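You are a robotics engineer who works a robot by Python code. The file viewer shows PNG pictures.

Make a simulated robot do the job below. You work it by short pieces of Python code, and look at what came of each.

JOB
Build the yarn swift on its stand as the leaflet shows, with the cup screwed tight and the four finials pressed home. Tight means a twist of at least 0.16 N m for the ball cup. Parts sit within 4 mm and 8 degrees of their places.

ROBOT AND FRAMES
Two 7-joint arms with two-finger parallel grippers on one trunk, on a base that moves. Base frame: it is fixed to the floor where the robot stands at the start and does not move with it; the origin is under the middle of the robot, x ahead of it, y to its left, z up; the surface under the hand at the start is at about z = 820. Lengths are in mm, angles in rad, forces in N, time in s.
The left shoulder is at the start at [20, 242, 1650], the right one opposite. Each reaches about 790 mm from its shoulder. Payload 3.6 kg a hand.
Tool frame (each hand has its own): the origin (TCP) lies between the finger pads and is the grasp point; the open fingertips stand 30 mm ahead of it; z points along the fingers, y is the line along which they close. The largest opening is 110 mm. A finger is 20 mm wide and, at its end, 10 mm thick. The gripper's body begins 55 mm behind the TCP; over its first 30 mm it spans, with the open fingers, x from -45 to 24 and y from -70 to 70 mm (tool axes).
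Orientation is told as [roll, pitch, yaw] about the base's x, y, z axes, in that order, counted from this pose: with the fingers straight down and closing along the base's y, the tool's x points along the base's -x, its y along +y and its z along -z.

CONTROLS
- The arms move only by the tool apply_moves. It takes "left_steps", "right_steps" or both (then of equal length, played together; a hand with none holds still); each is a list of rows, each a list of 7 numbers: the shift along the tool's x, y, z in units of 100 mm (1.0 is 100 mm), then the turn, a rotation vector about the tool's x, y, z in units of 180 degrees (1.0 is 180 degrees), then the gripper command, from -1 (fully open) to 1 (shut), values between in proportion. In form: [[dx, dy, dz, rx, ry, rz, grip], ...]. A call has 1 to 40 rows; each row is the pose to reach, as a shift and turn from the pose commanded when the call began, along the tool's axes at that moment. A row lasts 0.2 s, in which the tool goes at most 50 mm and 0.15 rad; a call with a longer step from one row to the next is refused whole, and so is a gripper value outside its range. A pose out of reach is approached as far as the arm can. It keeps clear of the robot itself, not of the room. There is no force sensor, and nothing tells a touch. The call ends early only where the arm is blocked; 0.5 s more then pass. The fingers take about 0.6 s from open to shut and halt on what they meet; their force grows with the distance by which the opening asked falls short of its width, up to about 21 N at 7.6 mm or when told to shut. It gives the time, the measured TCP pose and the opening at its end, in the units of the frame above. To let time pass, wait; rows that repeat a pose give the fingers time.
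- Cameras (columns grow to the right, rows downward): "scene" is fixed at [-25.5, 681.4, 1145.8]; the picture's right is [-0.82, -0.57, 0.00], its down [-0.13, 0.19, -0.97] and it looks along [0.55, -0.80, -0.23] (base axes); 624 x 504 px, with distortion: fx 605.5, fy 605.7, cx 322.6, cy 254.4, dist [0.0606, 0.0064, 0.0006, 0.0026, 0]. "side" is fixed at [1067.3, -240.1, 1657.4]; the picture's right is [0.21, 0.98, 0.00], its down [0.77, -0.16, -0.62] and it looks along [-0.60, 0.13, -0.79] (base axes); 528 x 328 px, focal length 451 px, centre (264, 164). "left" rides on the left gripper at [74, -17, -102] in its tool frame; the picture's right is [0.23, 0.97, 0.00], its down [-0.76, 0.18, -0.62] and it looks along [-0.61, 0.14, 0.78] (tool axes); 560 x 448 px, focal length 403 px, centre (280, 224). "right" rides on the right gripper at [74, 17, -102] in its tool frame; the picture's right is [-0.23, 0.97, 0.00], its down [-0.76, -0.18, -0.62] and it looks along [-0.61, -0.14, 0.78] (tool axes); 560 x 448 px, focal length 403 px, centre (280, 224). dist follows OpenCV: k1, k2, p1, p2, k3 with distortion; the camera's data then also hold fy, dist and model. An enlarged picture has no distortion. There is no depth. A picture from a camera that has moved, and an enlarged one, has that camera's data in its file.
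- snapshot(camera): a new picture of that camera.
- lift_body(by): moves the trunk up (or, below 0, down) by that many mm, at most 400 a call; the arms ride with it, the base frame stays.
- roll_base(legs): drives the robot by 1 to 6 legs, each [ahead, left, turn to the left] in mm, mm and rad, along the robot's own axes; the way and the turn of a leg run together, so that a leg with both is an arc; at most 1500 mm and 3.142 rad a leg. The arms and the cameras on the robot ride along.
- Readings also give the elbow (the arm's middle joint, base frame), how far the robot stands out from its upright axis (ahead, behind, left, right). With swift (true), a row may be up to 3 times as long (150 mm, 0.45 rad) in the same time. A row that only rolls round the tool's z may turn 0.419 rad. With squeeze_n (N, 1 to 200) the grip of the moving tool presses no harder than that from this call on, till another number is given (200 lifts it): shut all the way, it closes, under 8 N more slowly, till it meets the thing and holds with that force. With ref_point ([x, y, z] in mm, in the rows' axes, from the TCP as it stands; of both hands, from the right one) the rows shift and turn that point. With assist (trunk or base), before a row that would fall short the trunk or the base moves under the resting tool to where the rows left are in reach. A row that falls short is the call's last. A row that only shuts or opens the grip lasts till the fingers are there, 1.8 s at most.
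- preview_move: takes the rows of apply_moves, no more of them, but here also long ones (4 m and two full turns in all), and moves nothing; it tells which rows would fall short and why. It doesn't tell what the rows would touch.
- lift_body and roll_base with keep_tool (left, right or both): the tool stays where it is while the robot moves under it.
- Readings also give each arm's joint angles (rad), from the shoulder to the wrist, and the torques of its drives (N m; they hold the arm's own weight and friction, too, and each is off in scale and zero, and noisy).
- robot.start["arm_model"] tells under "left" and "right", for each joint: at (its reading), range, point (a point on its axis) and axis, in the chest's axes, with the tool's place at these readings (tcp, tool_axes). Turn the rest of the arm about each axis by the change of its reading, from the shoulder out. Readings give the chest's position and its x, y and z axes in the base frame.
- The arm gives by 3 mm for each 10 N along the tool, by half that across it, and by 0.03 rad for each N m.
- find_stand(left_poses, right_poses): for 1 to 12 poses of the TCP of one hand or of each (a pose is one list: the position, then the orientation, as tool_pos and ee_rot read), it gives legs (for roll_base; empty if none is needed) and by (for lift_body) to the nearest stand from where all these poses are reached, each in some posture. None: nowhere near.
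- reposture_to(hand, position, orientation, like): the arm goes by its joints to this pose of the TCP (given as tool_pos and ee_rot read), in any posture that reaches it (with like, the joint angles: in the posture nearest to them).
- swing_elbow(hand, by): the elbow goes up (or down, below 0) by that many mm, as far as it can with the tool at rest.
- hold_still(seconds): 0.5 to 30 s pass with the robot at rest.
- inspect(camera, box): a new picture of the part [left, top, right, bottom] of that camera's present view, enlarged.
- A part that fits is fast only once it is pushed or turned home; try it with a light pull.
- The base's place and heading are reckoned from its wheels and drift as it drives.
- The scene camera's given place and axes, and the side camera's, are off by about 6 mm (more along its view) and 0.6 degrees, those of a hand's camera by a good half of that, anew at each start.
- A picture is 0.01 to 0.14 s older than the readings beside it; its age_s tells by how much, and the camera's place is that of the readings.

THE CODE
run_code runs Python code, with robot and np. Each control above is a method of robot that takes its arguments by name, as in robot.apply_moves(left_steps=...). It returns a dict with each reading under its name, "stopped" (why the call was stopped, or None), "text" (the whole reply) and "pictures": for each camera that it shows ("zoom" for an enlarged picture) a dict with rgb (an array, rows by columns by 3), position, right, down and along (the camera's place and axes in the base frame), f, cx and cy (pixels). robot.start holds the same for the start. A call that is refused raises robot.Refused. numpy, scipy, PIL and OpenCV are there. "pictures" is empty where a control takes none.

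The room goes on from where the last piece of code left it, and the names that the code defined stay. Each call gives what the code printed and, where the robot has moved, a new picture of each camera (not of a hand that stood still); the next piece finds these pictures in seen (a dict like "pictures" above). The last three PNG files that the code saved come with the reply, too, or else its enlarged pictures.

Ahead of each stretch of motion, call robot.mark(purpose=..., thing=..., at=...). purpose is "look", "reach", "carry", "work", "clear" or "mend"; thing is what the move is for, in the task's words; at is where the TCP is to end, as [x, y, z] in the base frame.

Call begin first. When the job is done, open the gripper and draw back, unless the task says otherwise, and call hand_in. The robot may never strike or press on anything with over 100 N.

Request:
begin()

```text
The code runs in /workdir/runs/start0.
clock: 0.0
left_tool_pos: [405.9, 68.6, 1126.6]
left_ee_rot: [0.001, 0.0, 0.0]
left_grip_width: 110.2
left_joint angles: [0.337, -0.136, -0.412, 1.129, 0.578, -1.801, 0.995]
left_joint torques: [9.84, -3.97, 1.01, 6.09, 0.03, -0.05, -0.17]
left_elbow: [146.0, 189.8, 1367.8]
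right_tool_pos: [327.8, -249.4, 1091.0]
right_ee_rot: [0.001, -0.001, 0.0]
right_grip_width: 110.0
right_joint angles: [-0.016, 0.087, -0.079, 1.492, 0.637, -1.775, 0.621]
right_joint torques: [6.23, 1.06, 1.21, 3.23, -0.02, 0.02, 0.07]
right_elbow: [44.0, -268.1, 1337.6]
trunk travel left (down, up): [-763.0, 0.0]
robot x, y, heading: [-0.7, 0.1, 0.001]
stands out: [464.0, 270.0, 302.0, 319.0]
chest position: [-1.2, -0.3, 1650.2]
chest axes: [[1.0, 0.0, 0.0007], [0.0, 1.0, 0.0001], [-0.0007, -0.0001, 1.0]]
at 0 s; pictures: scene, right, left, side
```

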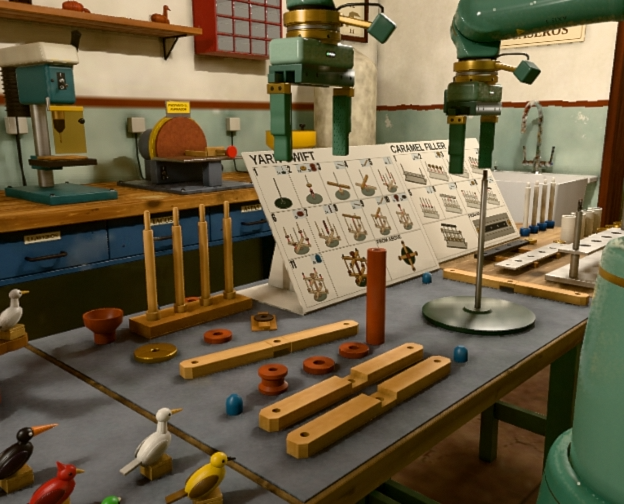

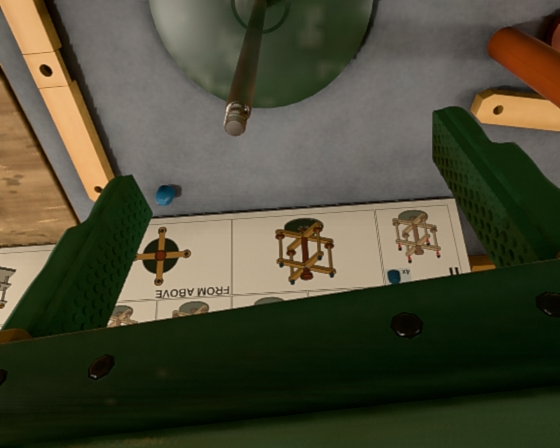

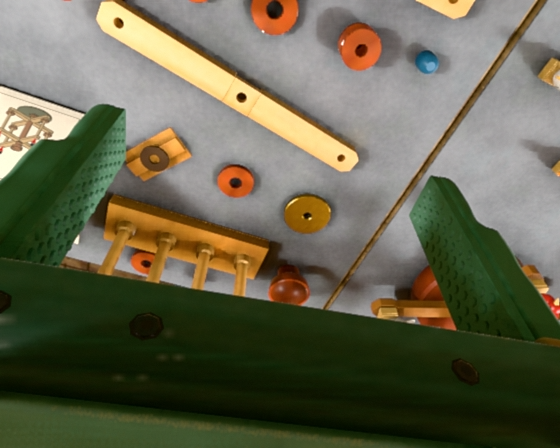

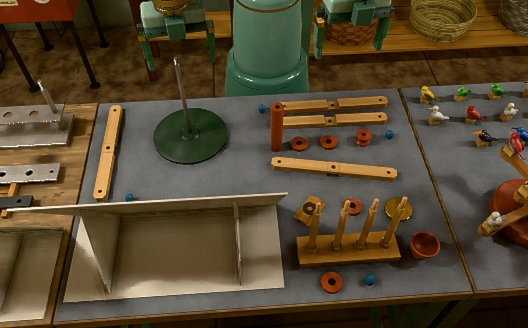

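```python
r=robot.inspect(camera="scene", box=[240,135,440,315])
print(r['text'])
print(robot.start.keys())
print(robot.start['arm_model'])
from PIL import Image
Image.fromarray(r['pictures']['zoom']['rgb']).save('z1.png')
r=robot.inspect(camera="scene", box=[260,150,350,230]);Image.fromarray(r['pictures']['zoom']['rgb']).save('z2.png')
r=robot.inspect(camera="scene", box=[325,150,415,230]);Image.fromarray(r['pictures']['zoom']['rgb']).save('z3.png')
```

```text
2.80 times; it has an f, cx and cy of its own
dict_keys(['stopped', 'text', 'clock', 'left_tool_pos', 'left_ee_rot', 'left_grip_width', 'left_joint angles', 'left_joint torques', 'left_elbow', 'right_tool_pos', 'right_ee_rot', 'right_grip_width', 'right_joint angles', 'right_joint torques', 'right_elbow', 'trunk travel left (down, up)', 'robot x, y, heading', 'stands out', 'chest position', 'chest axes', 'pictures', 'arm_model'])
{'left': {'at': [0.33615, -0.13596, -0.41242, 1.12905, 0.57823, -1.80066, 0.99431], 'range': [[-1.15192, 2.96706], [-0.40143, 2.56563], [-2.56563, 2.56563], [0.03491, 2.51327], [-2.86234, 2.86234], [-2.86234, 2.86234], [-3.00197, 3.00197]], 'point': [[19.5, 173.8, 0.2], [19.5, 241.8, 0.2], [50.2, 229.1, -87.3], [146.3, 187.9, -281.2], [227.8, 150.9, -317.7], [405.1, 69.2, -333.3], [405.1, 69.2, -388.3]], 'axis': [[0.0, -1.0, 0.0001], [0.9439, 0.0, 0.3302], [-0.3271, 0.1356, 0.9352], [-0.4194, -0.9077, -0.0151], [-0.9054, 0.417, 0.08], [-0.7256, -0.4719, 0.5008], [0.0008, 0.0002, 1.0]], 'slides': [False, False, False, False, False, False, False], 'tcp': [405.0, 69.2, -523.3], 'tool_axes': [[-1.0, 0.0, 0.0008], [0.0, 1.0, -0.0002], [-0.0008, -0.0002, -1.0]]}, 'right': {'at': [-0.01588, 0.08727, -0.07767, 1.49295, 0.6367, -1.77413, 0.62116], 'range': [[-1.15192, 2.96706], [-0.40143, 2.56563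], [-2.56563, 2.56563], [0.03491, 2.51327], [-2.86234, 2.86234], [-2.86234, 2.86234], [-3.00197, 3.00197]], 'point': [[19.5, -173.6, 0.3], [19.5, -241.6, 0.3], [18.1, -249.7, -93.0], [43.8, -266.5, -311.2], [132.5, -262.8, -349.2], [326.9, -249.0, -368.8], [326.9, -249.0, -423.8]], 'axis': [[0.0, -1.0, 0.0001], [-0.9999, 0.0, 0.0156], [-0.0155, -0.0872, -0.9961], [0.079, -0.9932, 0.0857], [0.9925, 0.0703, -0.0997], [0.5036, -0.7042, -0.5006], [-0.001, -0.0001, -1.0]], 'slides': [False, False, False, False, False, False, False], 'tcp': [326.7, -249.0, -558.8], 'tool_axes': [[-1.0, -0.0001, 0.001], [-0.0001, 1.0, -0.0001], [-0.001, -0.0001, -1.0]]}}
at 0 s; pictures: z1.png, z2.png, z3.png
```

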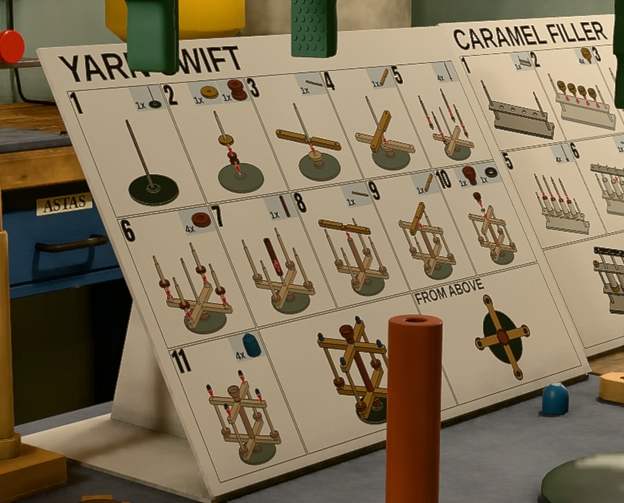

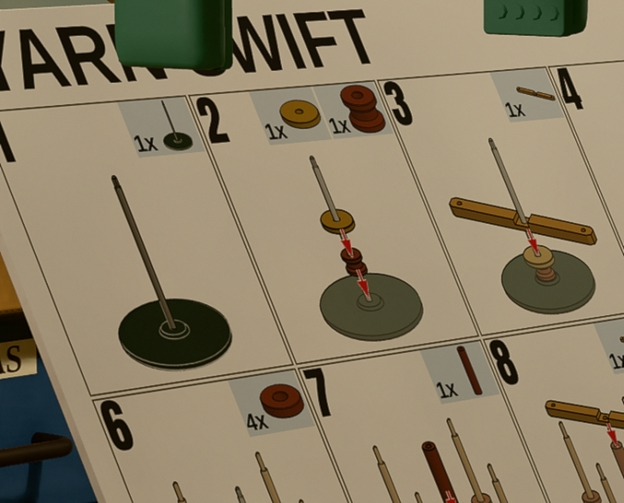

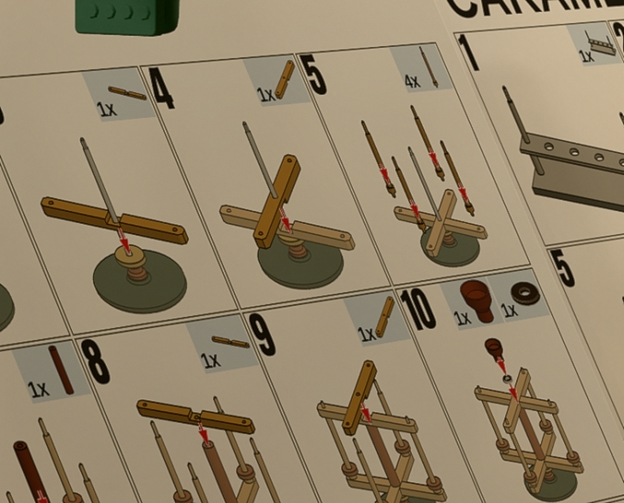

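```python
def Z(cam,box,name):
    r=robot.inspect(camera=cam, box=box);Image.fromarray(r['pictures']['zoom']['rgb']).save(name);return r['pictures']['zoom']
Z('scene',[275,195,360,265],'z1.png')
Z('scene',[340,185,425,255],'z2.png')
Z('scene',[295,235,385,310],'z3.png')
```

```text
at 0 s; pictures: z1.png, z2.png, z3.png
```

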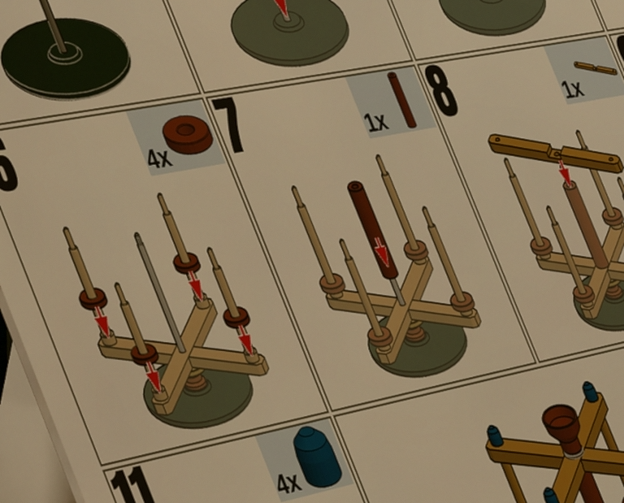

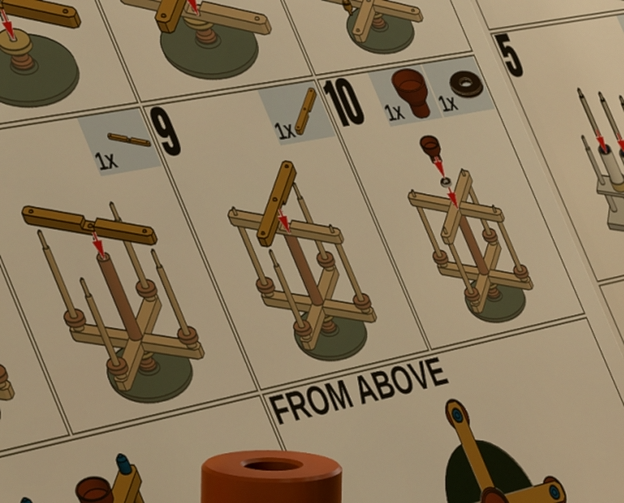

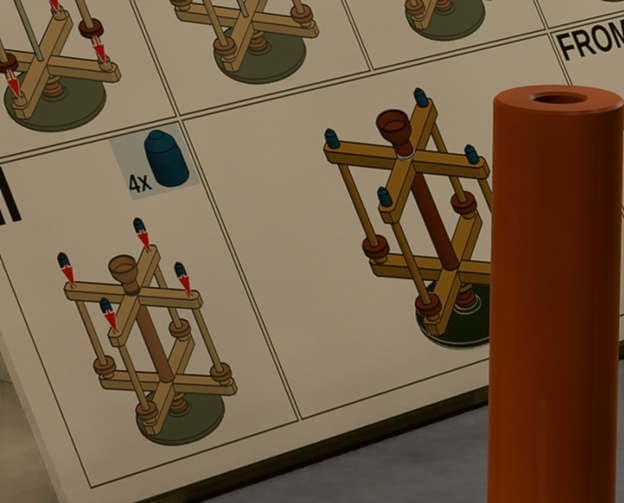

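```python
Z('right',[260,205,360,295],'z1.png')
Z('right',[375,200,470,290],'z2.png')
Z('right',[115,215,215,305],'z3.png')
for n in ['z1.png','z2.png','z3.png']: Image.open(n).rotate(180).save(n)
```

```text
at 0 s; pictures: z1.png, z2.png, z3.png
```

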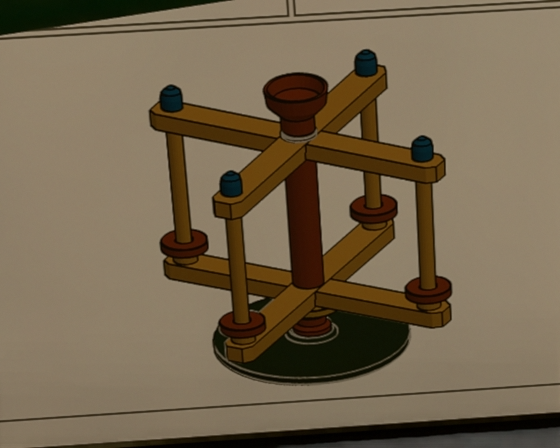

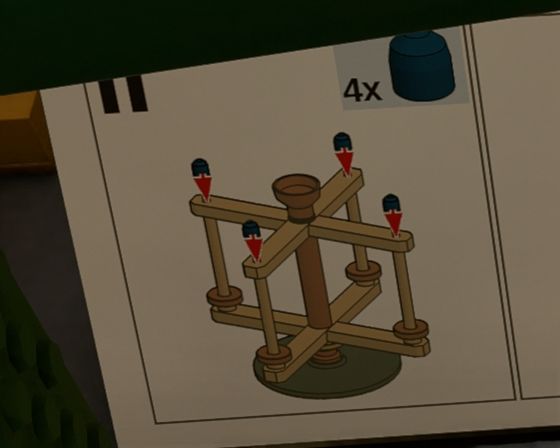

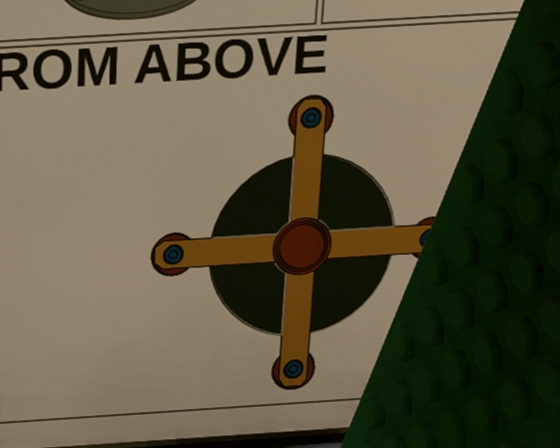

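```python
Z('scene',[70,190,290,370],'z1.png')
Z('scene',[170,300,330,430],'z2.png')
Z('scene',[300,300,480,460],'z3.png')
```

```text
at 0 s; pictures: z1.png, z2.png, z3.png
```

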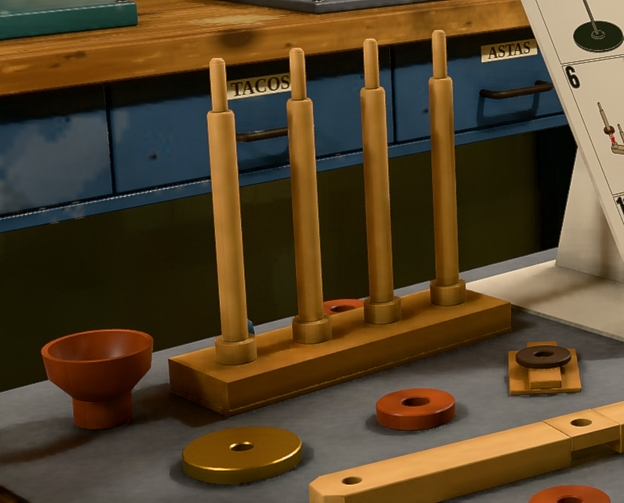

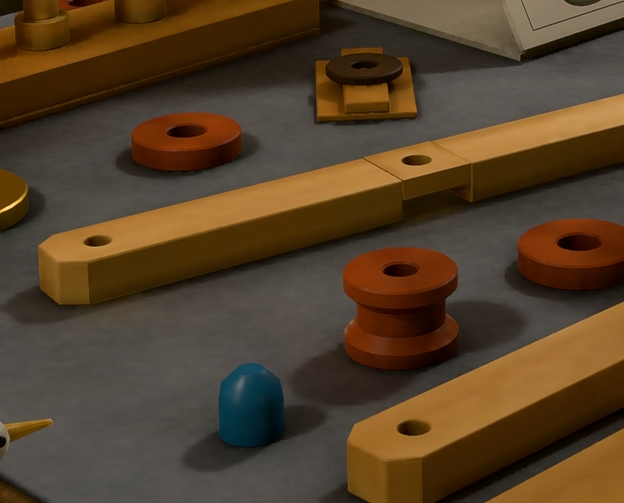

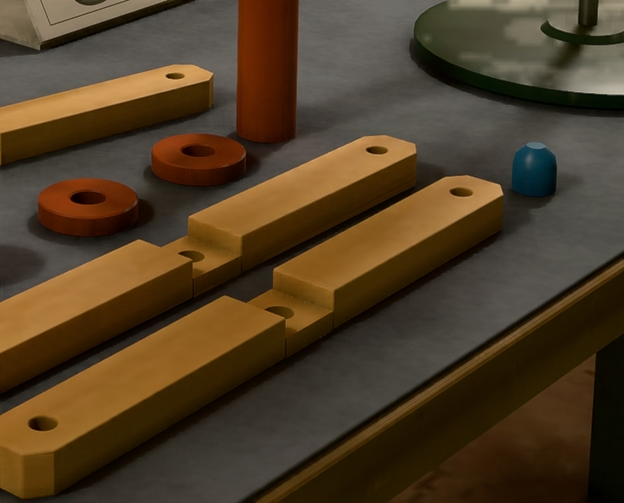

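```python
Z('side',[250,85,420,190],'z1.png')
Z('side',[280,180,460,300],'z2.png')
Z('side',[70,50,250,215],'z3.png')
```

```text
at 0 s; pictures: z1.png, z2.png, z3.png
```

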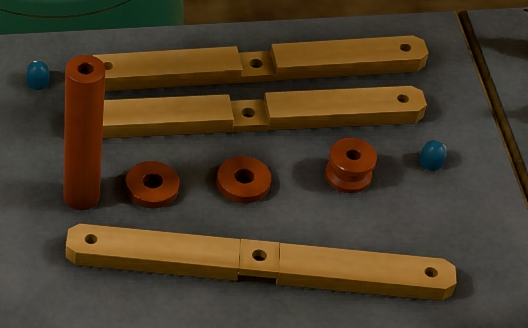

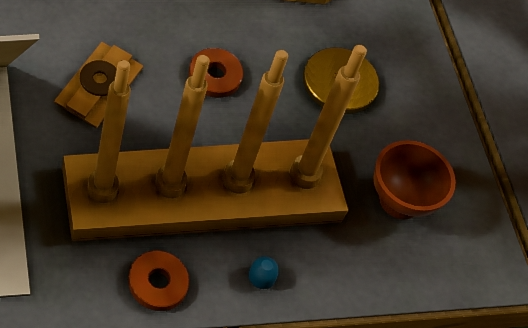

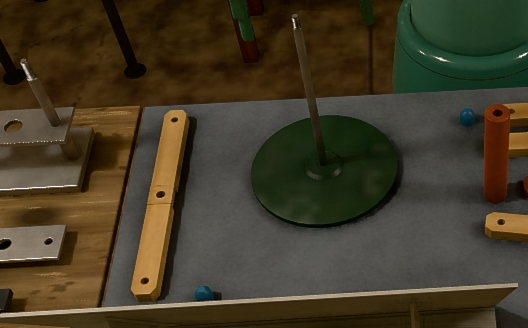

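```python
import pickle, cv2
for k,v in robot.start['pictures'].items():
    print(k,{a:(b if a!='rgb' else b.shape) for a,b in v.items()})
Z('left',[90,0,370,224],'z1.png')
Z('left',[90,120,340,320],'z2.png')
Z('right',[140,0,380,192],'z3.png')
```

```text
scene {'position': array([ -25.5,  681.4, 1145.8]), 'right': array([-0.8216, -0.57  ,  0.    ]), 'down': array([-0.1335,  0.1925, -0.9722]), 'along': array([ 0.5541, -0.7988, -0.2343]), 'f': 605.5, 'cx': 322.6, 'cy': 254.4, 'fy': 605.7, 'dist': array([0.0606, 0.0064, 0.0006, 0.0026, 0.    ]), 'model': 'radial', 'age_s': 0.034, 'rgb': (504, 624, 3)}
right {'position': array([ 253. , -232.3, 1192.3]), 'right': array([ 2.267e-01,  9.740e-01, -7.000e-04]), 'down': array([ 0.7622, -0.1771,  0.6227]), 'along': array([ 0.6063, -0.1417, -0.7825]), 'f': 402.6, 'cx': 280.0, 'cy': 224.0, 'age_s': 0.03, 'rgb': (448, 560, 3)}
left {'position': array([ 332.2,   51.1, 1228.8]), 'right': array([-2.271e-01,  9.739e-01, -1.000e-04]), 'down': array([0.7625, 0.1778, 0.6221]), 'along': array([ 0.6059,  0.1412, -0.783 ]), 'f': 402.6, 'cx': 280.0, 'cy': 224.0, 'age_s': 0.028, 'rgb': (448, 560, 3)}
side {'position': array([1067.3, -240.1, 1657.4]), 'right': array([0.2063, 0.9785, 0.    ]), 'down': array([ 0.7706, -0.1624, -0.6163]), 'along': array([-0.6031,  0.1271, -0.7875]), 'f': 450.6, 'cx': 264.0, 'cy': 164.0, 'age_s': 0.031, 'rgb': (328, 528, 3)}
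at 0 s; pictures: z1.png, z2.png, z3.png
```

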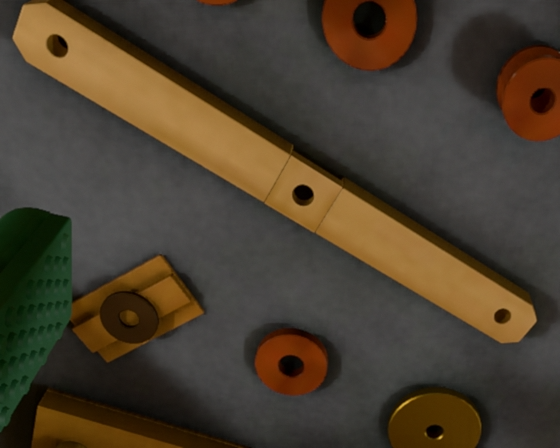

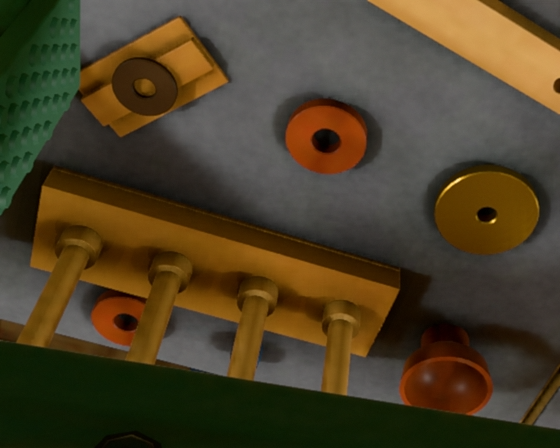

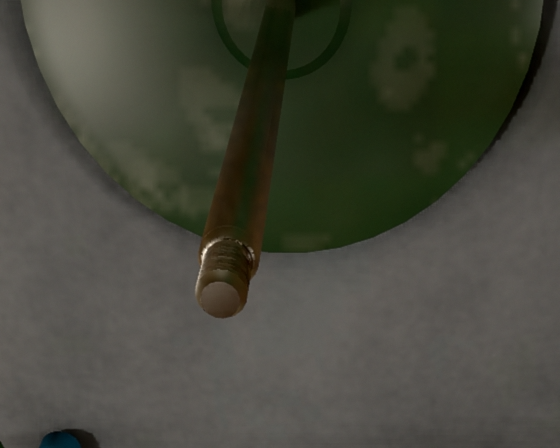

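```python
src='''
import numpy as np, cv2, pickle
from PIL import Image, ImageDraw
from scipy.spatial.transform import Rotation as Rot
from scipy.optimize import least_squares
np.set_printoptions(precision=2,suppress=True,linewidth=150)
def camR(p):
    R=np.array([p['right'],p['down'],p['along']]).T
    u,s,vt=np.linalg.svd(R); return u@vt
def ray(p,u,v):
    x=(u-p['cx'])/p['f']; y=(v-p['cy'])/p.get('fy',p['f'])
    if 'dist' in p and p['dist'] is not None:
        x,y=cv2.undistortPoints(np.array([[[x,y]]],float),np.eye(3),np.array(p['dist'],float))[0,0]
    d=camR(p)@np.array([x,y,1.]); return np.array(p['position'],float),d/np.linalg.norm(d)
def proj(p,P):
    P=np.asarray(P,float); q=(P-p['position'])@camR(p)
    x=q[...,0]/q[...,2]; y=q[...,1]/q[...,2]
    if 'dist' in p and p['dist'] is not None:
        k1,k2,p1,p2,k3=p['dist']; r2=x*x+y*y; f=1+k1*r2+k2*r2*r2+k3*r2**3
        x,y=x*f+2*p1*x*y+p2*(r2+2*x*x), y*f+p1*(r2+2*y*y)+2*p2*x*y
    return np.stack([p['f']*x+p['cx'],p.get('fy',p['f'])*y+p['cy']],-1)
def atz(p,u,v,z):
    o,d=ray(p,u,v); return o+d*(z-o[2])/d[2]
def tri(obs):
    A=np.zeros((3,3));b=np.zeros(3);rs=[]
    for p,u,v in obs:
        o,d=ray(p,u,v);M=np.eye(3)-np.outer(d,d);A+=M;b+=M@o;rs.append((o,M))
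    P=np.linalg.solve(A,b); return P,np.array([np.linalg.norm(M@(P-o)) for o,M in rs])
'''
open('geo.py','w').write(src); exec(src)
def Zq(cam,box):
    return robot.inspect(camera=cam, box=[float(b) for b in box])['pictures']['zoom']
ZP={}
for n,c,b in [('sA','scene',[70,190,290,370]),('sB','scene',[170,300,330,430]),('sC','scene',[300,300,480,460]),('dA','side',[250,85,420,190]),('dB','side',[280,180,460,300]),('dC','side',[70,50,250,215]),('lA','left',[90,0,370,224]),('lB','left',[90,120,340,320]),('rA','right',[140,0,380,192])]:
    ZP[n]=Zq(c,b); ZP[n]['cam']=c
print({a:b for a,b in ZP['sA'].items() if a!='rgb'})
OB={'D1r':[('sC',174,76),('dA',91,239),('lA',57,45)],'D1c':[('sB',416,160),('dA',259,255),('lA',303,194)],'D1l':[('sB',97,241),('dA',431,272),('lA',502,316)],
'spool':[('sB',401,270),('dA',354,155),('lA',542,100)],'ring2':[('sB',578,242),('dA',244,176),('lA',369,19)],'ring1':[('sC',198,151),('dA',153,181)],
'ring3':[('sB',187,131),('dB',216,69),('lA',291,365)],'brass':[('sA',241,446),('lB',486,214)],'wash':[('sB',364,65),('dB',100,77),('lA',129,317)],
'peg4':[('sA',217,60),('dB',360,48)],'peg3':[('sA',296,49),('dB',282,54)],'peg2':[('sA',371,40),('dB',203,59)],'peg1':[('sA',438,31),('dB',124,64)],
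'rod':[('dC',294,16),('rA',220,299)],'U1l':[('sC',42,424),('dA',405,47)],'U2l':[('sB',414,427),('dA',403,98)],'U1r':[('sC',461,191),('dA',107,65)],
'cup':[('sA',97,345),('dB',415,175),('lB',446,385)],'ring4':[('sA',340,306),('dB',159,277),('lB',126,322)]}
for k,o in OB.items():
    print(k,*tri([(ZP[n],u,v) for n,u,v in o]))
Z('scene',[440,160,540,245],'z1.png');Z('scene',[410,250,560,370],'z2.png');Z('scene',[430,240,600,330],'z3.png')
```

```text
{'position': array([ -25.5,  681.4, 1145.8]), 'right': array([-0.82, -0.57,  0.  ]), 'down': array([-0.13,  0.19, -0.97]), 'along': array([ 0.55, -0.8 , -0.23]), 'f': 1695.5, 'cx': 708.6, 'cy': 180.0, 'age_s': 0.034, 'cam': 'scene'}
D1r [443.93 -68.85 829.68] [8.84 8.17 4.42]
D1c [484.95  50.34 830.52] [8.03 8.27 5.02]
D1l [526.37 169.49 831.26] [7.43 8.06 6.2 ]
spool [412.85 148.46 840.91] [6.41 7.83 4.57]
ring2 [402.37  64.98 823.33] [7.46 8.37 3.98]
ring1 [388.61  -3.74 821.68] [7.32 7.32]
ring3 [589.74  61.61 823.38] [8.57 7.88 6.6 ]
brass [629.88 155.73 813.77] [1.72 1.72]
wash [578.83 -31.96 825.34] [8.95 7.6  5.95]
peg4 [689.49  97.72 997.44] [5.15 5.15]
peg3 [684.34  47.03 997.56] [5.7 5.7]
peg2 [677.92  -3.64 997.16] [6. 6.]
peg1 [672.3  -53.82 997.3 ] [6.87 6.87]
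rod [ 307.53 -263.39 1064.97] [2.3 2.3]
U1l [295.76 238.89 832.18] [6.82 6.82]
U2l [350.48 216.09 831.64] [6.38 6.38]
U1r [266.46 -12.12 830.79] [7.85 7.85]
cup [724.03 160.51 856.55] [8.23 6.66 7.31]
ring4 [748.2  -35.25 823.59] [10.36  7.33  7.97]
at 0 s; pictures: z1.png, z2.png, z3.png
```

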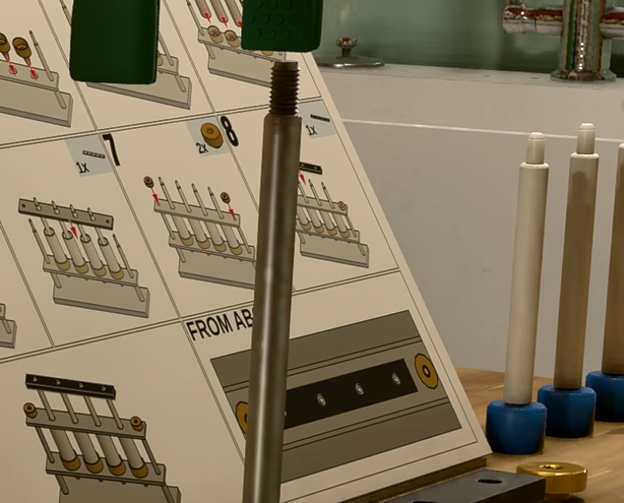

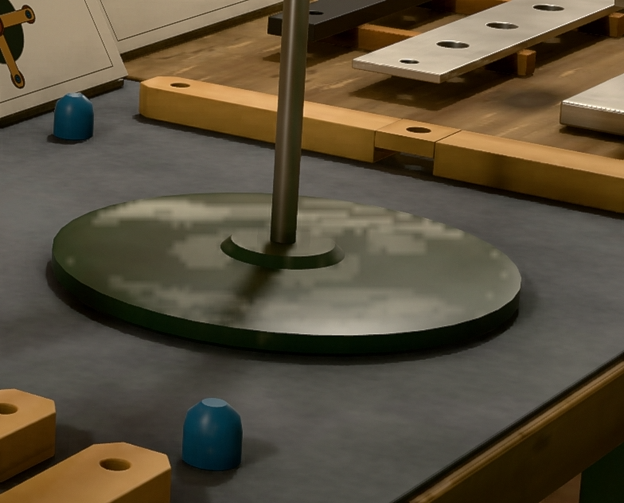

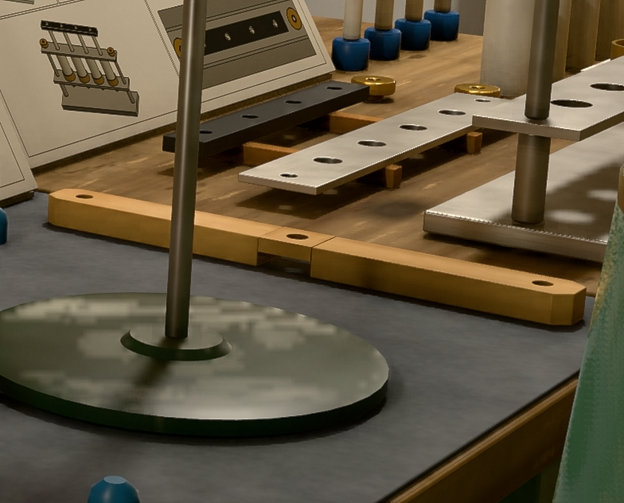

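```python
ZP['sL']=Z('scene',[255,75,365,165],'z1.png');ZP['sR']=Z('scene',[425,100,525,185],'z2.png');
ZP['sT']=Zq('scene',[440,160,540,245]);ZP['sD']=Zq('scene',[410,250,560,370]);ZP['sE']=Zq('scene',[430,240,600,330])
a=Zq('side',[130,5,230,75]);b=Zq('side',[305,0,405,65]);ZP['dR']=a;ZP['dL']=b
Image.fromarray(np.vstack([a['rgb'],b['rgb']])).save('z3.png')
for k in ZP: ZP[k]['cam']={'s':'scene','d':'side','l':'left','r':'right'}[k[0]]
```

```text
at 0 s; pictures: z1.png, z2.png, z3.png
```

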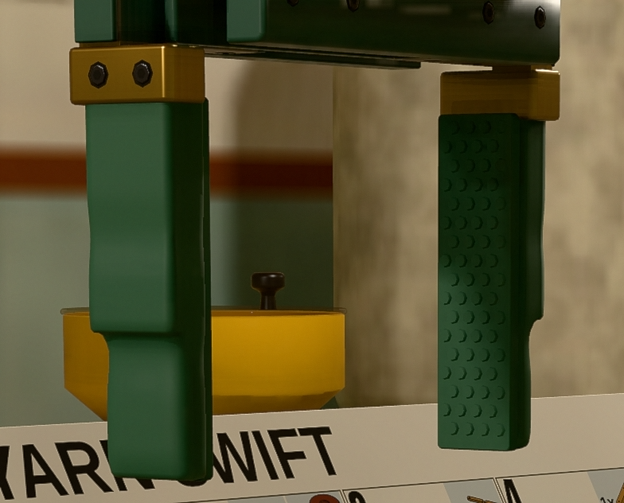

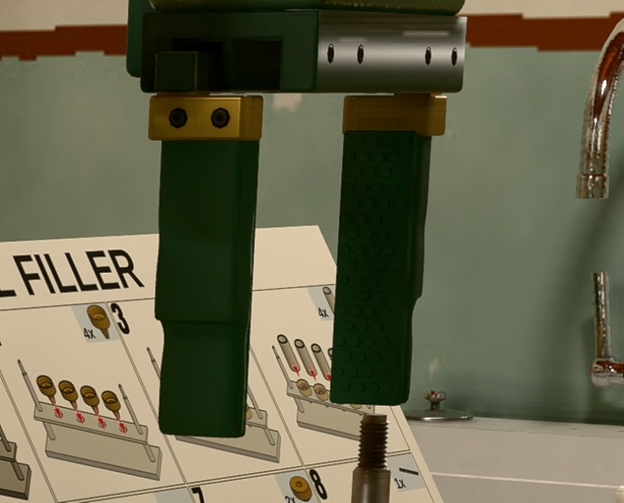

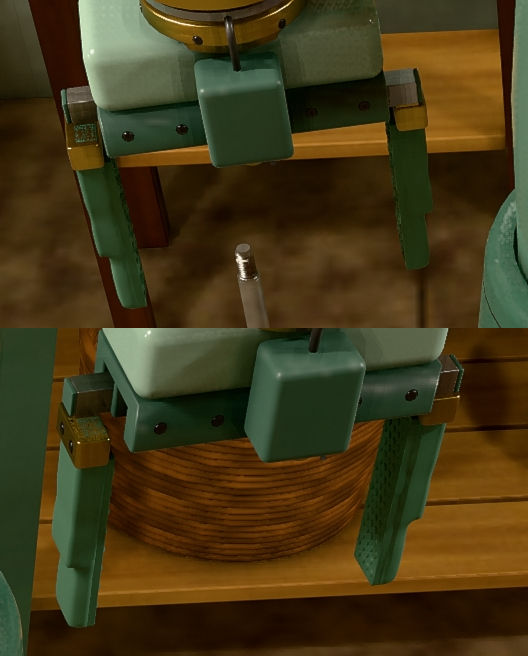

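```python
def tool_R(rot): 
    return Rot.from_euler('xyz',rot).as_matrix()@np.diag([-1.,1,-1])
S=robot.start
def ov(p,pts,col=(255,0,255)):
    im=Image.fromarray(p['rgb']).copy();d=ImageDraw.Draw(im)
    for P in pts:
        u,v=proj(p,P);d.line([u-5,v,u+5,v],fill=col);d.line([u,v-5,u,v+5],fill=col)
    return im
def gam(a,g=0.55): return (255*(np.asarray(a)/255.)**g).astype(np.uint8)
ims=[]
for h,boxes in [('left',[[60,90,160,170],[385,160,485,240]]),('right',[[80,160,180,240],[400,90,500,170]])]:
    R=tool_R(S[h+'_ee_rot']);T=np.array(S[h+'_tool_pos'])
    pts=[T+R@np.array([x,y,30]) for x in(-10,10) for y in(-55.1,55.1)]
    row=[]
    for i,b in enumerate(boxes):
        p=Zq(h,b);p['cam']=h;ZP[h[0]+'F%d'%i]=p
        q=dict(p);q['rgb']=gam(p['rgb']);row.append(np.array(ov(q,pts)))
        print(h,i,proj(p,np.array(pts)))
    Image.fromarray(np.hstack(row)).save('f_%s.png'%h)
```

```text
left 0 [[ 390.68  369.93]
 [1941.43  675.39]
 [ 391.01   84.98]
 [2065.09  443.68]]
left 1 [[-1429.32   -22.07]
 [  121.43   283.39]
 [-1428.99  -307.02]
 [  245.09    51.68]]
right 0 [[ 421.18  298.76]
 [1974.36   -2.21]
 [ 298.5    68.21]
 [1975.25 -285.94]]
right 1 [[-1370.82   690.76]
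 [  182.36   389.79]
 [-1493.5    460.21]
 [  183.25   106.06]]
at 0 s; pictures: f_left.png, f_right.png
```

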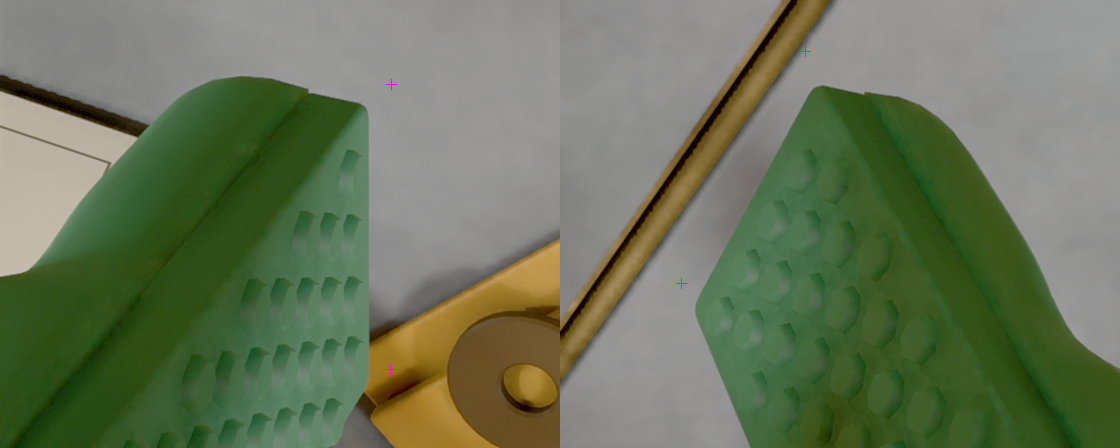

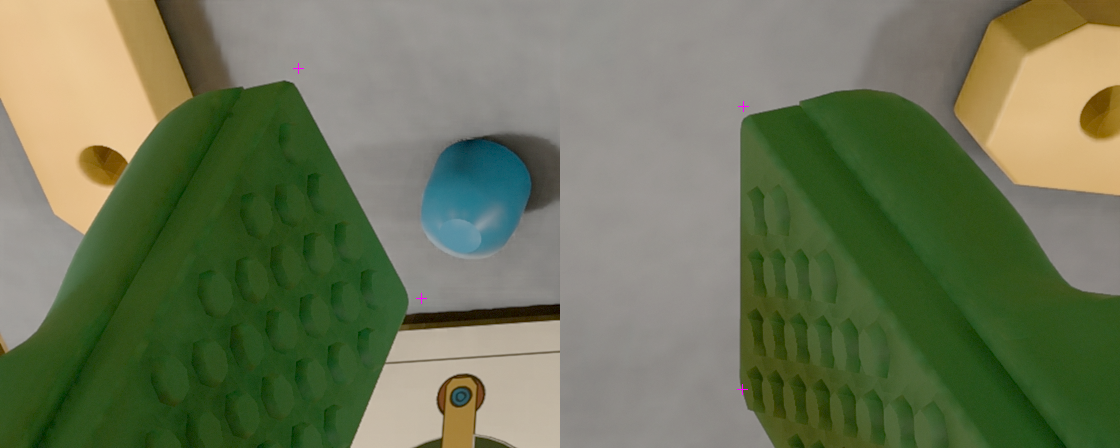

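```python
src2='''
CAMS=['scene','side','left','right']
CAL={c:np.zeros(6) for c in CAMS}
def fix(p,cal=None):
    c=(cal or CAL)[p['cam']]
    R=camR(p); q=dict(p); q['position']=np.array(p['position'])+R@c[:3]
    R2=R@Rot.from_rotvec(c[3:]).as_matrix(); q['right'],q['down'],q['along']=R2.T
    return q
def tool_R(rot): 
    return Rot.from_euler('xyz',rot).as_matrix()@np.diag([-1.,1,-1])
'''
open('geo.py','a').write(src2); exec(src2)
OB['rod']=[('dC',294,16),('rA',220,299),('sT',286,63),('sR',374,416),('dR',243,248)]
OB['D2c']=[('sD',419,129),('sE',297,236),('dC',160,194)]
OB['D2f']=[('sD',180,85),('sE',85,196),('dC',146,281),('rF0',103,164)]
OB['D2n']=[('sE',542,283),('dC',174,120)]
OB['fin2']=[('sD',75,95),('rF0',460,236)]
OB['D1r'].append(('rF1',550,111))
OB['wash'].append(('lF0',530,385))
OB['U2r']=[('sC',377,150)]
del OB['U2r']
FO=[('left','lF0',(1,-1),369,103),('left','lF0',(-1,-1),369,393),('left','lF1',(1,1),258,84),('left','lF1',(-1,1),134,310),
('right','rF0',(1,-1),292,80),('right','rF0',(-1,-1),410,299),('right','rF1',(1,1),181,116),('right','rF1',(-1,1),183,405),
('left','sL',(-1,-1),439,447),('left','sL',(1,-1),510,449),('right','sR',(-1,-1),331,402),('right','sR',(1,-1),396,404),
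('left','dL',(1,1),354,242),('left','dL',(-1,1),371,256)]
names=list(OB)
P0=np.array([tri([(ZP[n],u,v) for n,u,v in OB[k]])[0] for k in names])
def res(x,verbose=False):
    cal={c:x[6*i:6*i+6] for i,c in enumerate(CAMS)}
    fg=x[24:27]; P=dict(zip(names,x[27:].reshape(-1,3)))
    F={n:fix(ZP[n],cal) for n in ZP}
    r=[]
    for k in names:
        for n,u,v in OB[k]:
            e=proj(F[n],P[k])-[u,v]; r+=list(e/(1.0 if k!='cup' else 3))
            if verbose and np.abs(e).max()>1.5: print(k,n,e)
    for h,n,(sx,sy),u,v in FO:
        Q=np.array(S[h+'_tool_pos'])+tool_R(S[h+'_ee_rot'])@np.array([sx*fg[0],sy*fg[1],fg[2]])
        e=proj(F[n],Q)-[u,v]; r+=list(e/3)
        if verbose: print(h,n,e)
    for c in CAMS:
        s=1 if c in('scene','side') else .55
        r+=list(cal[c][:3]/(np.array([4,4,8])*s))+list(cal[c][3:]/(np.radians(.45)*s))
    r+=list((fg-[10,55.1,30])/0.7)
    for grp in [['D1r','D1c','D1l','U1l','U2l','U1r','D2c','D2f','D2n'],['peg1','peg2','peg3','peg4'],['ring1','ring2','ring3','ring4']]:
        z=np.array([P[k][2] for k in grp]); r+=list((z-z.mean())/.2)
    return np.array(r)
x0=np.r_[np.zeros(24),10,55,30,P0.ravel()]
sol=least_squares(res,x0,loss='soft_l1',x_scale='jac')
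res(sol.x,True)
for i,c in enumerate(CAMS): CAL[c]=sol.x[6*i:6*i+6].copy();print(c,CAL[c][:3],np.degrees(CAL[c][3:]))
print(sol.x[24:27])
PT=dict(zip(names,sol.x[27:].reshape(-1,3)))
for k in PT: print(k,PT[k])
```

```text
cup lB [0.41 1.87]
ring4 sA [1.63 1.6 ]
left lF0 [0.24 2.36]
left lF0 [-0.01 -4.26]
left lF1 [ 0.2  -0.72]
left lF1 [-0.65  1.86]
right rF0 [-1.32 -0.4 ]
right rF0 [1.9  5.71]
right rF1 [1.01 0.13]
right rF1 [ -1.52 -11.14]
left sL [-0.82 -0.81]
left sL [0.22 0.28]
right sR [-2.61 -0.65]
right sR [0.91 0.83]
left dL [ -1.64 -15.35]
left dL [-0.48  1.97]
scene [ 0.93 -0.81  1.13] [0.68 0.34 0.06]
side [0.99 0.28 1.45] [-0.2   0.1   0.28]
left [-0.4  -1.34  1.48] [ 0.19  0.22 -0.15]
right [ 0.55 -0.48 -1.1 ] [-0.06 -0.07  0.02]
[ 9.87 55.76 29.9 ]
D1r [443.79 -69.44 835.39]
D1c [485.28  48.36 835.44]
D1l [526.96 166.38 835.39]
spool [413.83 145.53 845.2 ]
ring2 [403.23  63.08 828.32]
ring1 [392.56  -7.89 828.29]
ring3 [589.59  59.19 828.29]
brass [618.15 153.78 827.33]
wash [578.22 -33.32 830.94]
peg4 [ 697.15   88.57 1007.33]
peg3 [ 691.03   38.79 1007.38]
peg2 [ 683.76  -11.04 1007.34]
peg1 [ 677.18  -60.22 1007.37]
rod [ 308.54 -261.37 1061.53]
U1l [301.96 233.85 835.43]
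U2l [356.95 210.04 835.48]
U1r [269.84 -14.98 835.52]
cup [724.03 157.16 860.84]
ring4 [747.36 -37.62 828.39]
D2c [ 316.74 -458.18  835.46]
D2f [ 439.8  -474.24  835.41]
D2n [ 193.11 -440.29  835.42]
fin2 [ 468.36 -413.01  839.29]
at 0 s; pictures: none, as the robot has not moved
```

```python
F={n:fix(ZP[n]) for n in ZP}
def zat(p,u,v,xy,r=0):
    "height where the ray passes the vertical axis xy (r: nearer by r)"
    o,d=ray(p,u,v); h=d[:2]/np.linalg.norm(d[:2]); t=((np.array(xy[:2])-o[:2])@h-r)/np.linalg.norm(d[:2]); return (o+t*d)[2]
def wid(p,u1,u2,v,P):
    dep=(np.array(P)-p['position'])@p['along']; 
    o,d1=ray(p,u1,v);o,d2=ray(p,u2,v)
    return np.arccos(d1@d2)*np.linalg.norm(np.array(P)-o)
print('spool D',wid(F['sB'],343,458,272,PT['spool']),'waist',wid(F['sB'],356,445,320,PT['spool']),'hole',wid(F['sB'],383,419,270,PT['spool']),'bottom z',zat(F['sB'],402,369,PT['spool'],18), 'flange bottom',zat(F['sB'],402,309,PT['spool'],18))
print('ring D',wid(F['sB'],131,242,133,PT['ring3']),'hole',wid(F['sB'],167,207,131,PT['ring3']),'bottom',zat(F['sB'],187,171,PT['ring3'],21))
print('brass D',wid(F['sA'],181,302,448,PT['brass']),'hole',wid(F['sA'],229,254,446,PT['brass']),'bottom',zat(F['sA'],242,485,PT['brass'],26))
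print('wash D',wid(F['sB'],325,403,66,PT['wash']),'hole',wid(F['sB'],350,378,65,PT['wash']))
print('rod D',wid(F['sT'],264,301,125,PT['rod']),'thread',wid(F['sT'],270,298,90,PT['rod']),'shoulder',zat(F['sT'],283,115,PT['rod']))
print('rod foot',tri([(F['sD'],284,239),(F['sE'],176,334),(F['dC'],323,162)]))
print('base D',wid(F['sD'],52,521,265,[308,-261,830]),'boss',wid(F['sD'],221,344,250,[308,-261,830]))
print('arm hole',wid(F['sB'],83,112,241,PT['D1l']),wid(F['sB'],401,431,160,PT['D1c']),wid(F['sC'],28,57,424,PT['U1l']))
print('peg D',wid(F['sA'],208,236,130,PT['peg4']),'tip',wid(F['sA'],209,226,75,PT['peg4']),'collar',wid(F['sA'],216,257,350,PT['peg4']-[0,0,150]))
print('peg shoulder',zat(F['sA'],221,112,PT['peg4']),'collar top',zat(F['sA'],236,341,PT['peg4']),'collar bot',zat(F['sA'],237,364,PT['peg4'],11))
print('cup D',wid(F['sA'],41,153,347,PT['cup']),'neck',wid(F['sA'],73,132,415,PT['cup']),'neck top',zat(F['sA'],102,403,PT['cup'],14),'bottom',zat(F['sA'],102,431,PT['cup'],14))
for a in [(57,45),(303,194)]: print(atz(F['lA'],*a,835.4))
print('notch corners',[atz(F['lA'],*a,835.4) for a in [(292,153),(266,200),(342,185),(317,232)]])
print('ends',[atz(F['lA'],*a,835.4) for a in [(22,8),(13,38),(536,312),(522,339)]])
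Z('scene',[345,235,415,355],'z1.png');Z('scene',[130,300,200,345],'z2.png');Z('scene',[235,300,295,345],'z3.png')
```

```text
spool D 35.8964964843725 waist 27.675415393845682 hole 11.241139551749765 bottom z 820.3229839022879 flange bottom 840.2144234798169
ring D 42.146796234306684 hole 15.192726229874289 bottom 819.7895087981533
brass D 58.420314429362065 hole 12.07542606979739 bottom 817.2865376716296
wash D 32.13741649674784 hole 11.53786167768597
rod D 9.557517117651 thread 7.223725655240104 shoulder 1047.5985570218895
rod foot (array([ 307.8 , -261.78,  836.37]), array([0.12, 0.39, 0.34]))
base D 179.71814085544926 boss 47.277925156227084
arm hole 9.470009202020144 10.88970346102341 9.190625406878889
peg D 14.397724108334653 tip 8.718311808756596 collar 21.840408065888937
peg shoulder 978.9853919548136 collar top 849.9712527976603 collar bot 840.2369777399482
cup D 55.74114721059857 neck 29.320581308004513 neck top 833.8908317085438 bottom 818.4462262292793
[443.93 -69.5  835.4 ]
[485.26  48.4  835.4 ]
notch corners [array([466.66,  39.77, 835.4 ]), array([492.52,  31.  , 835.4 ]), array([476.37,  66.29, 835.4 ]), array([503.14,  58.8 , 835.4 ])]
ends [array([432.37, -84.06, 835.4 ]), array([445.51, -88.36, 835.4 ]), array([520.76, 183.72, 835.4 ]), array([538.62, 182.  , 835.4 ])]
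at 0 s; pictures: z1.png, z2.png, z3.png
```

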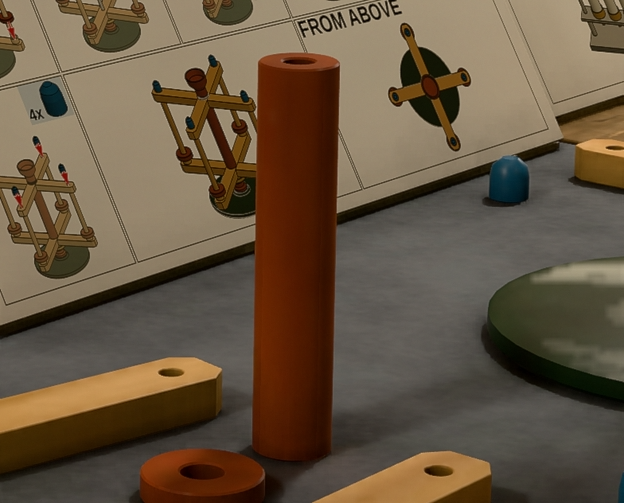

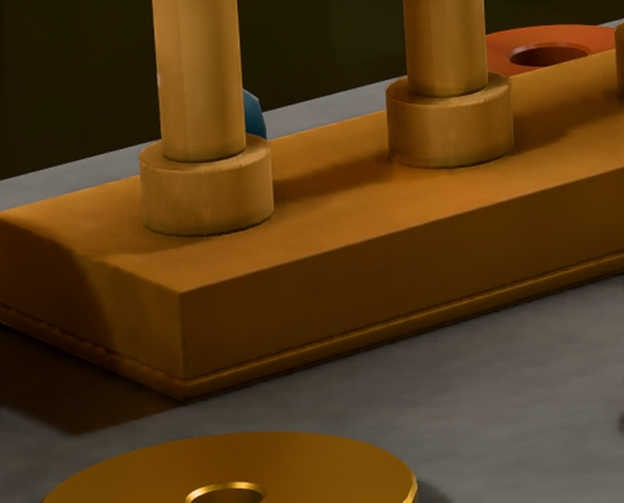

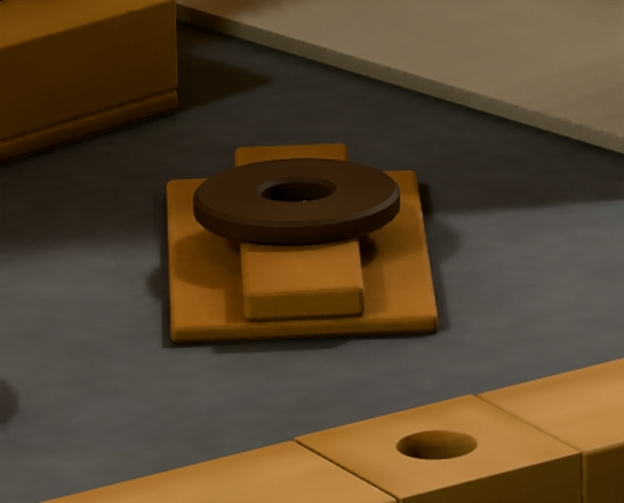

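```python
ZP['sU']=Zq('scene',[345,235,415,355]);ZP['sU']['cam']='scene';F['sU']=fix(ZP['sU'])
PT['tube'],e=tri([(F['sU'],298,61),(F['dA'],85,68)]);print('tube',PT['tube'],e,wid(F['sU'],258,339,70,PT['tube']),wid(F['sU'],281,315,61,PT['tube']))
for k,o in {'fin1':[('sC',535,145),('sD',214,402),('dA',36,68)],'fin3':[('sB',252,366),('dA',435,148)],'U2r':[('sC',377,150),('sU',439,470)],'U1c':[('dA',256,63)],'U2c':[('dA',248,112)]}.items():
    if len(o)>1 and k!='U2r': PT[k],e=tri([(F[n],u,v) for n,u,v in o]);print(k,PT[k],e)
PT['U2r']=atz(F['sC'],377,150,835.4);PT['U1c']=(PT['U1l']+PT['U1r'])/2;PT['U2c']=(PT['U2l']+PT['U2r'])/2
PT['fin4']=atz(F['dB'],265,266,839.3)
print({k:PT[k] for k in['U2r','U1c','U2c','fin4']},np.linalg.norm(PT['U2l']-PT['U2r']),np.linalg.norm(PT['U1l']-PT['U1r']))
print('fin D',wid(F['sB'],219,285,405,PT['fin3']))
P0s={k:fix(dict(v,cam=k)) for k,v in S['pictures'].items()}
sd,sc=P0s['side'],P0s['scene']
print('table near edge',atz(sd,100,103,819.5),atz(sd,398,88,819.5),'far',atz(sd,55,321,819.5),atz(sd,470,293,819.5))
print('leaflet top L',tri([(sc,242,152),(sd,288,193)]),'bottom L',atz(sc,303,315,819.5),'bottom R',atz(sc,440,268,819.5))
print('leaflet top R',tri([(sc,397,143),(sd,78,205)]))
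print('rack',[atz(F['dB'],*a,840) for a in[(64,156),(70,230),(348,211),(332,138)]])
for nm,L in {'far':[[747,-38,850,0,0,0],[724,157,850,0,0,0]],'rod':[[308,-261,1100,0,0,0]],'both':[[747,-38,850,0,0,0],[724,157,850,0,0,0],[308,-261,1100,0,0,0],[308,-386,1100,0,0,0],[286,109,850,0,0,0]],'mid':[[618,154,850,0,0,0],[414,145,850,0,0,0],[308,-261,1100,0,0,0]]}.items():
    print(nm,'L',robot.find_stand(left_poses=L)['text']);print(nm,'R',robot.find_stand(right_poses=L)['text'])
```

```text
tube [389.93 -64.14 959.73] [0.25 0.25] 27.547183216682853 11.563941402971249
fin1 [261.84 -73.53 838.51] [0.47 0.65 1.11]
fin3 [415.5  212.91 838.96] [0.52 0.52]
{'U2r': array([319.31, -37.57, 835.4 ]), 'U1c': array([285.9 , 109.44, 835.48]), 'U2c': array([338.13,  86.23, 835.44]), 'fin4': array([758.86,  35.03, 839.3 ])} 250.45576246857152 250.88714154511902
fin D 18.967418284681642
table near edge [ 141.19 -481.69  819.5 ] [253.83 305.82 819.5 ] far [ 708.96 -558.99  819.5 ] [822.17 217.49 819.5 ]
leaflet top L (array([ 694.87, -122.53, 1084.66]), array([0.6, 0.6])) bottom L [ 551.14 -103.85  819.5 ] bottom R [ 494.16 -536.2   819.5 ]
leaflet top R (array([ 599.47, -461.3 , 1069.04]), array([34.13, 34.13]))
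rack [array([645.22, -80.92, 840.  ]), array([703.76, -91.89, 840.  ]), array([731.96, 108.22, 840.  ]), array([673.2 , 120.01, 840.  ])]
far L legs: [[75.0, -150.0, 0.0], [0.0, 0.0, -0.524]]
by: -500.0
far R legs: [[0.0, 0.0, 1.047]]
by: -600.0
rod L legs: [[0.0, -150.0, 0.0]]
by: -200.0
rod R legs: []
by: 0.0
both L legs: [[75.0, 0.0, 0.0], [0.0, 0.0, -1.047]]
by: -300.0
both R legs: [[75.0, -75.0, 0.0], [0.0, 0.0, 1.571]]
by: -400.0
mid L legs: [[75.0, -75.0, 0.0]]
by: -500.0
mid R legs: [[0.0, 150.0, 0.0], [0.0, 0.0, 0.262]]
by: -600.0
at 0 s; pictures: scene, side, 046_zoom.png
```

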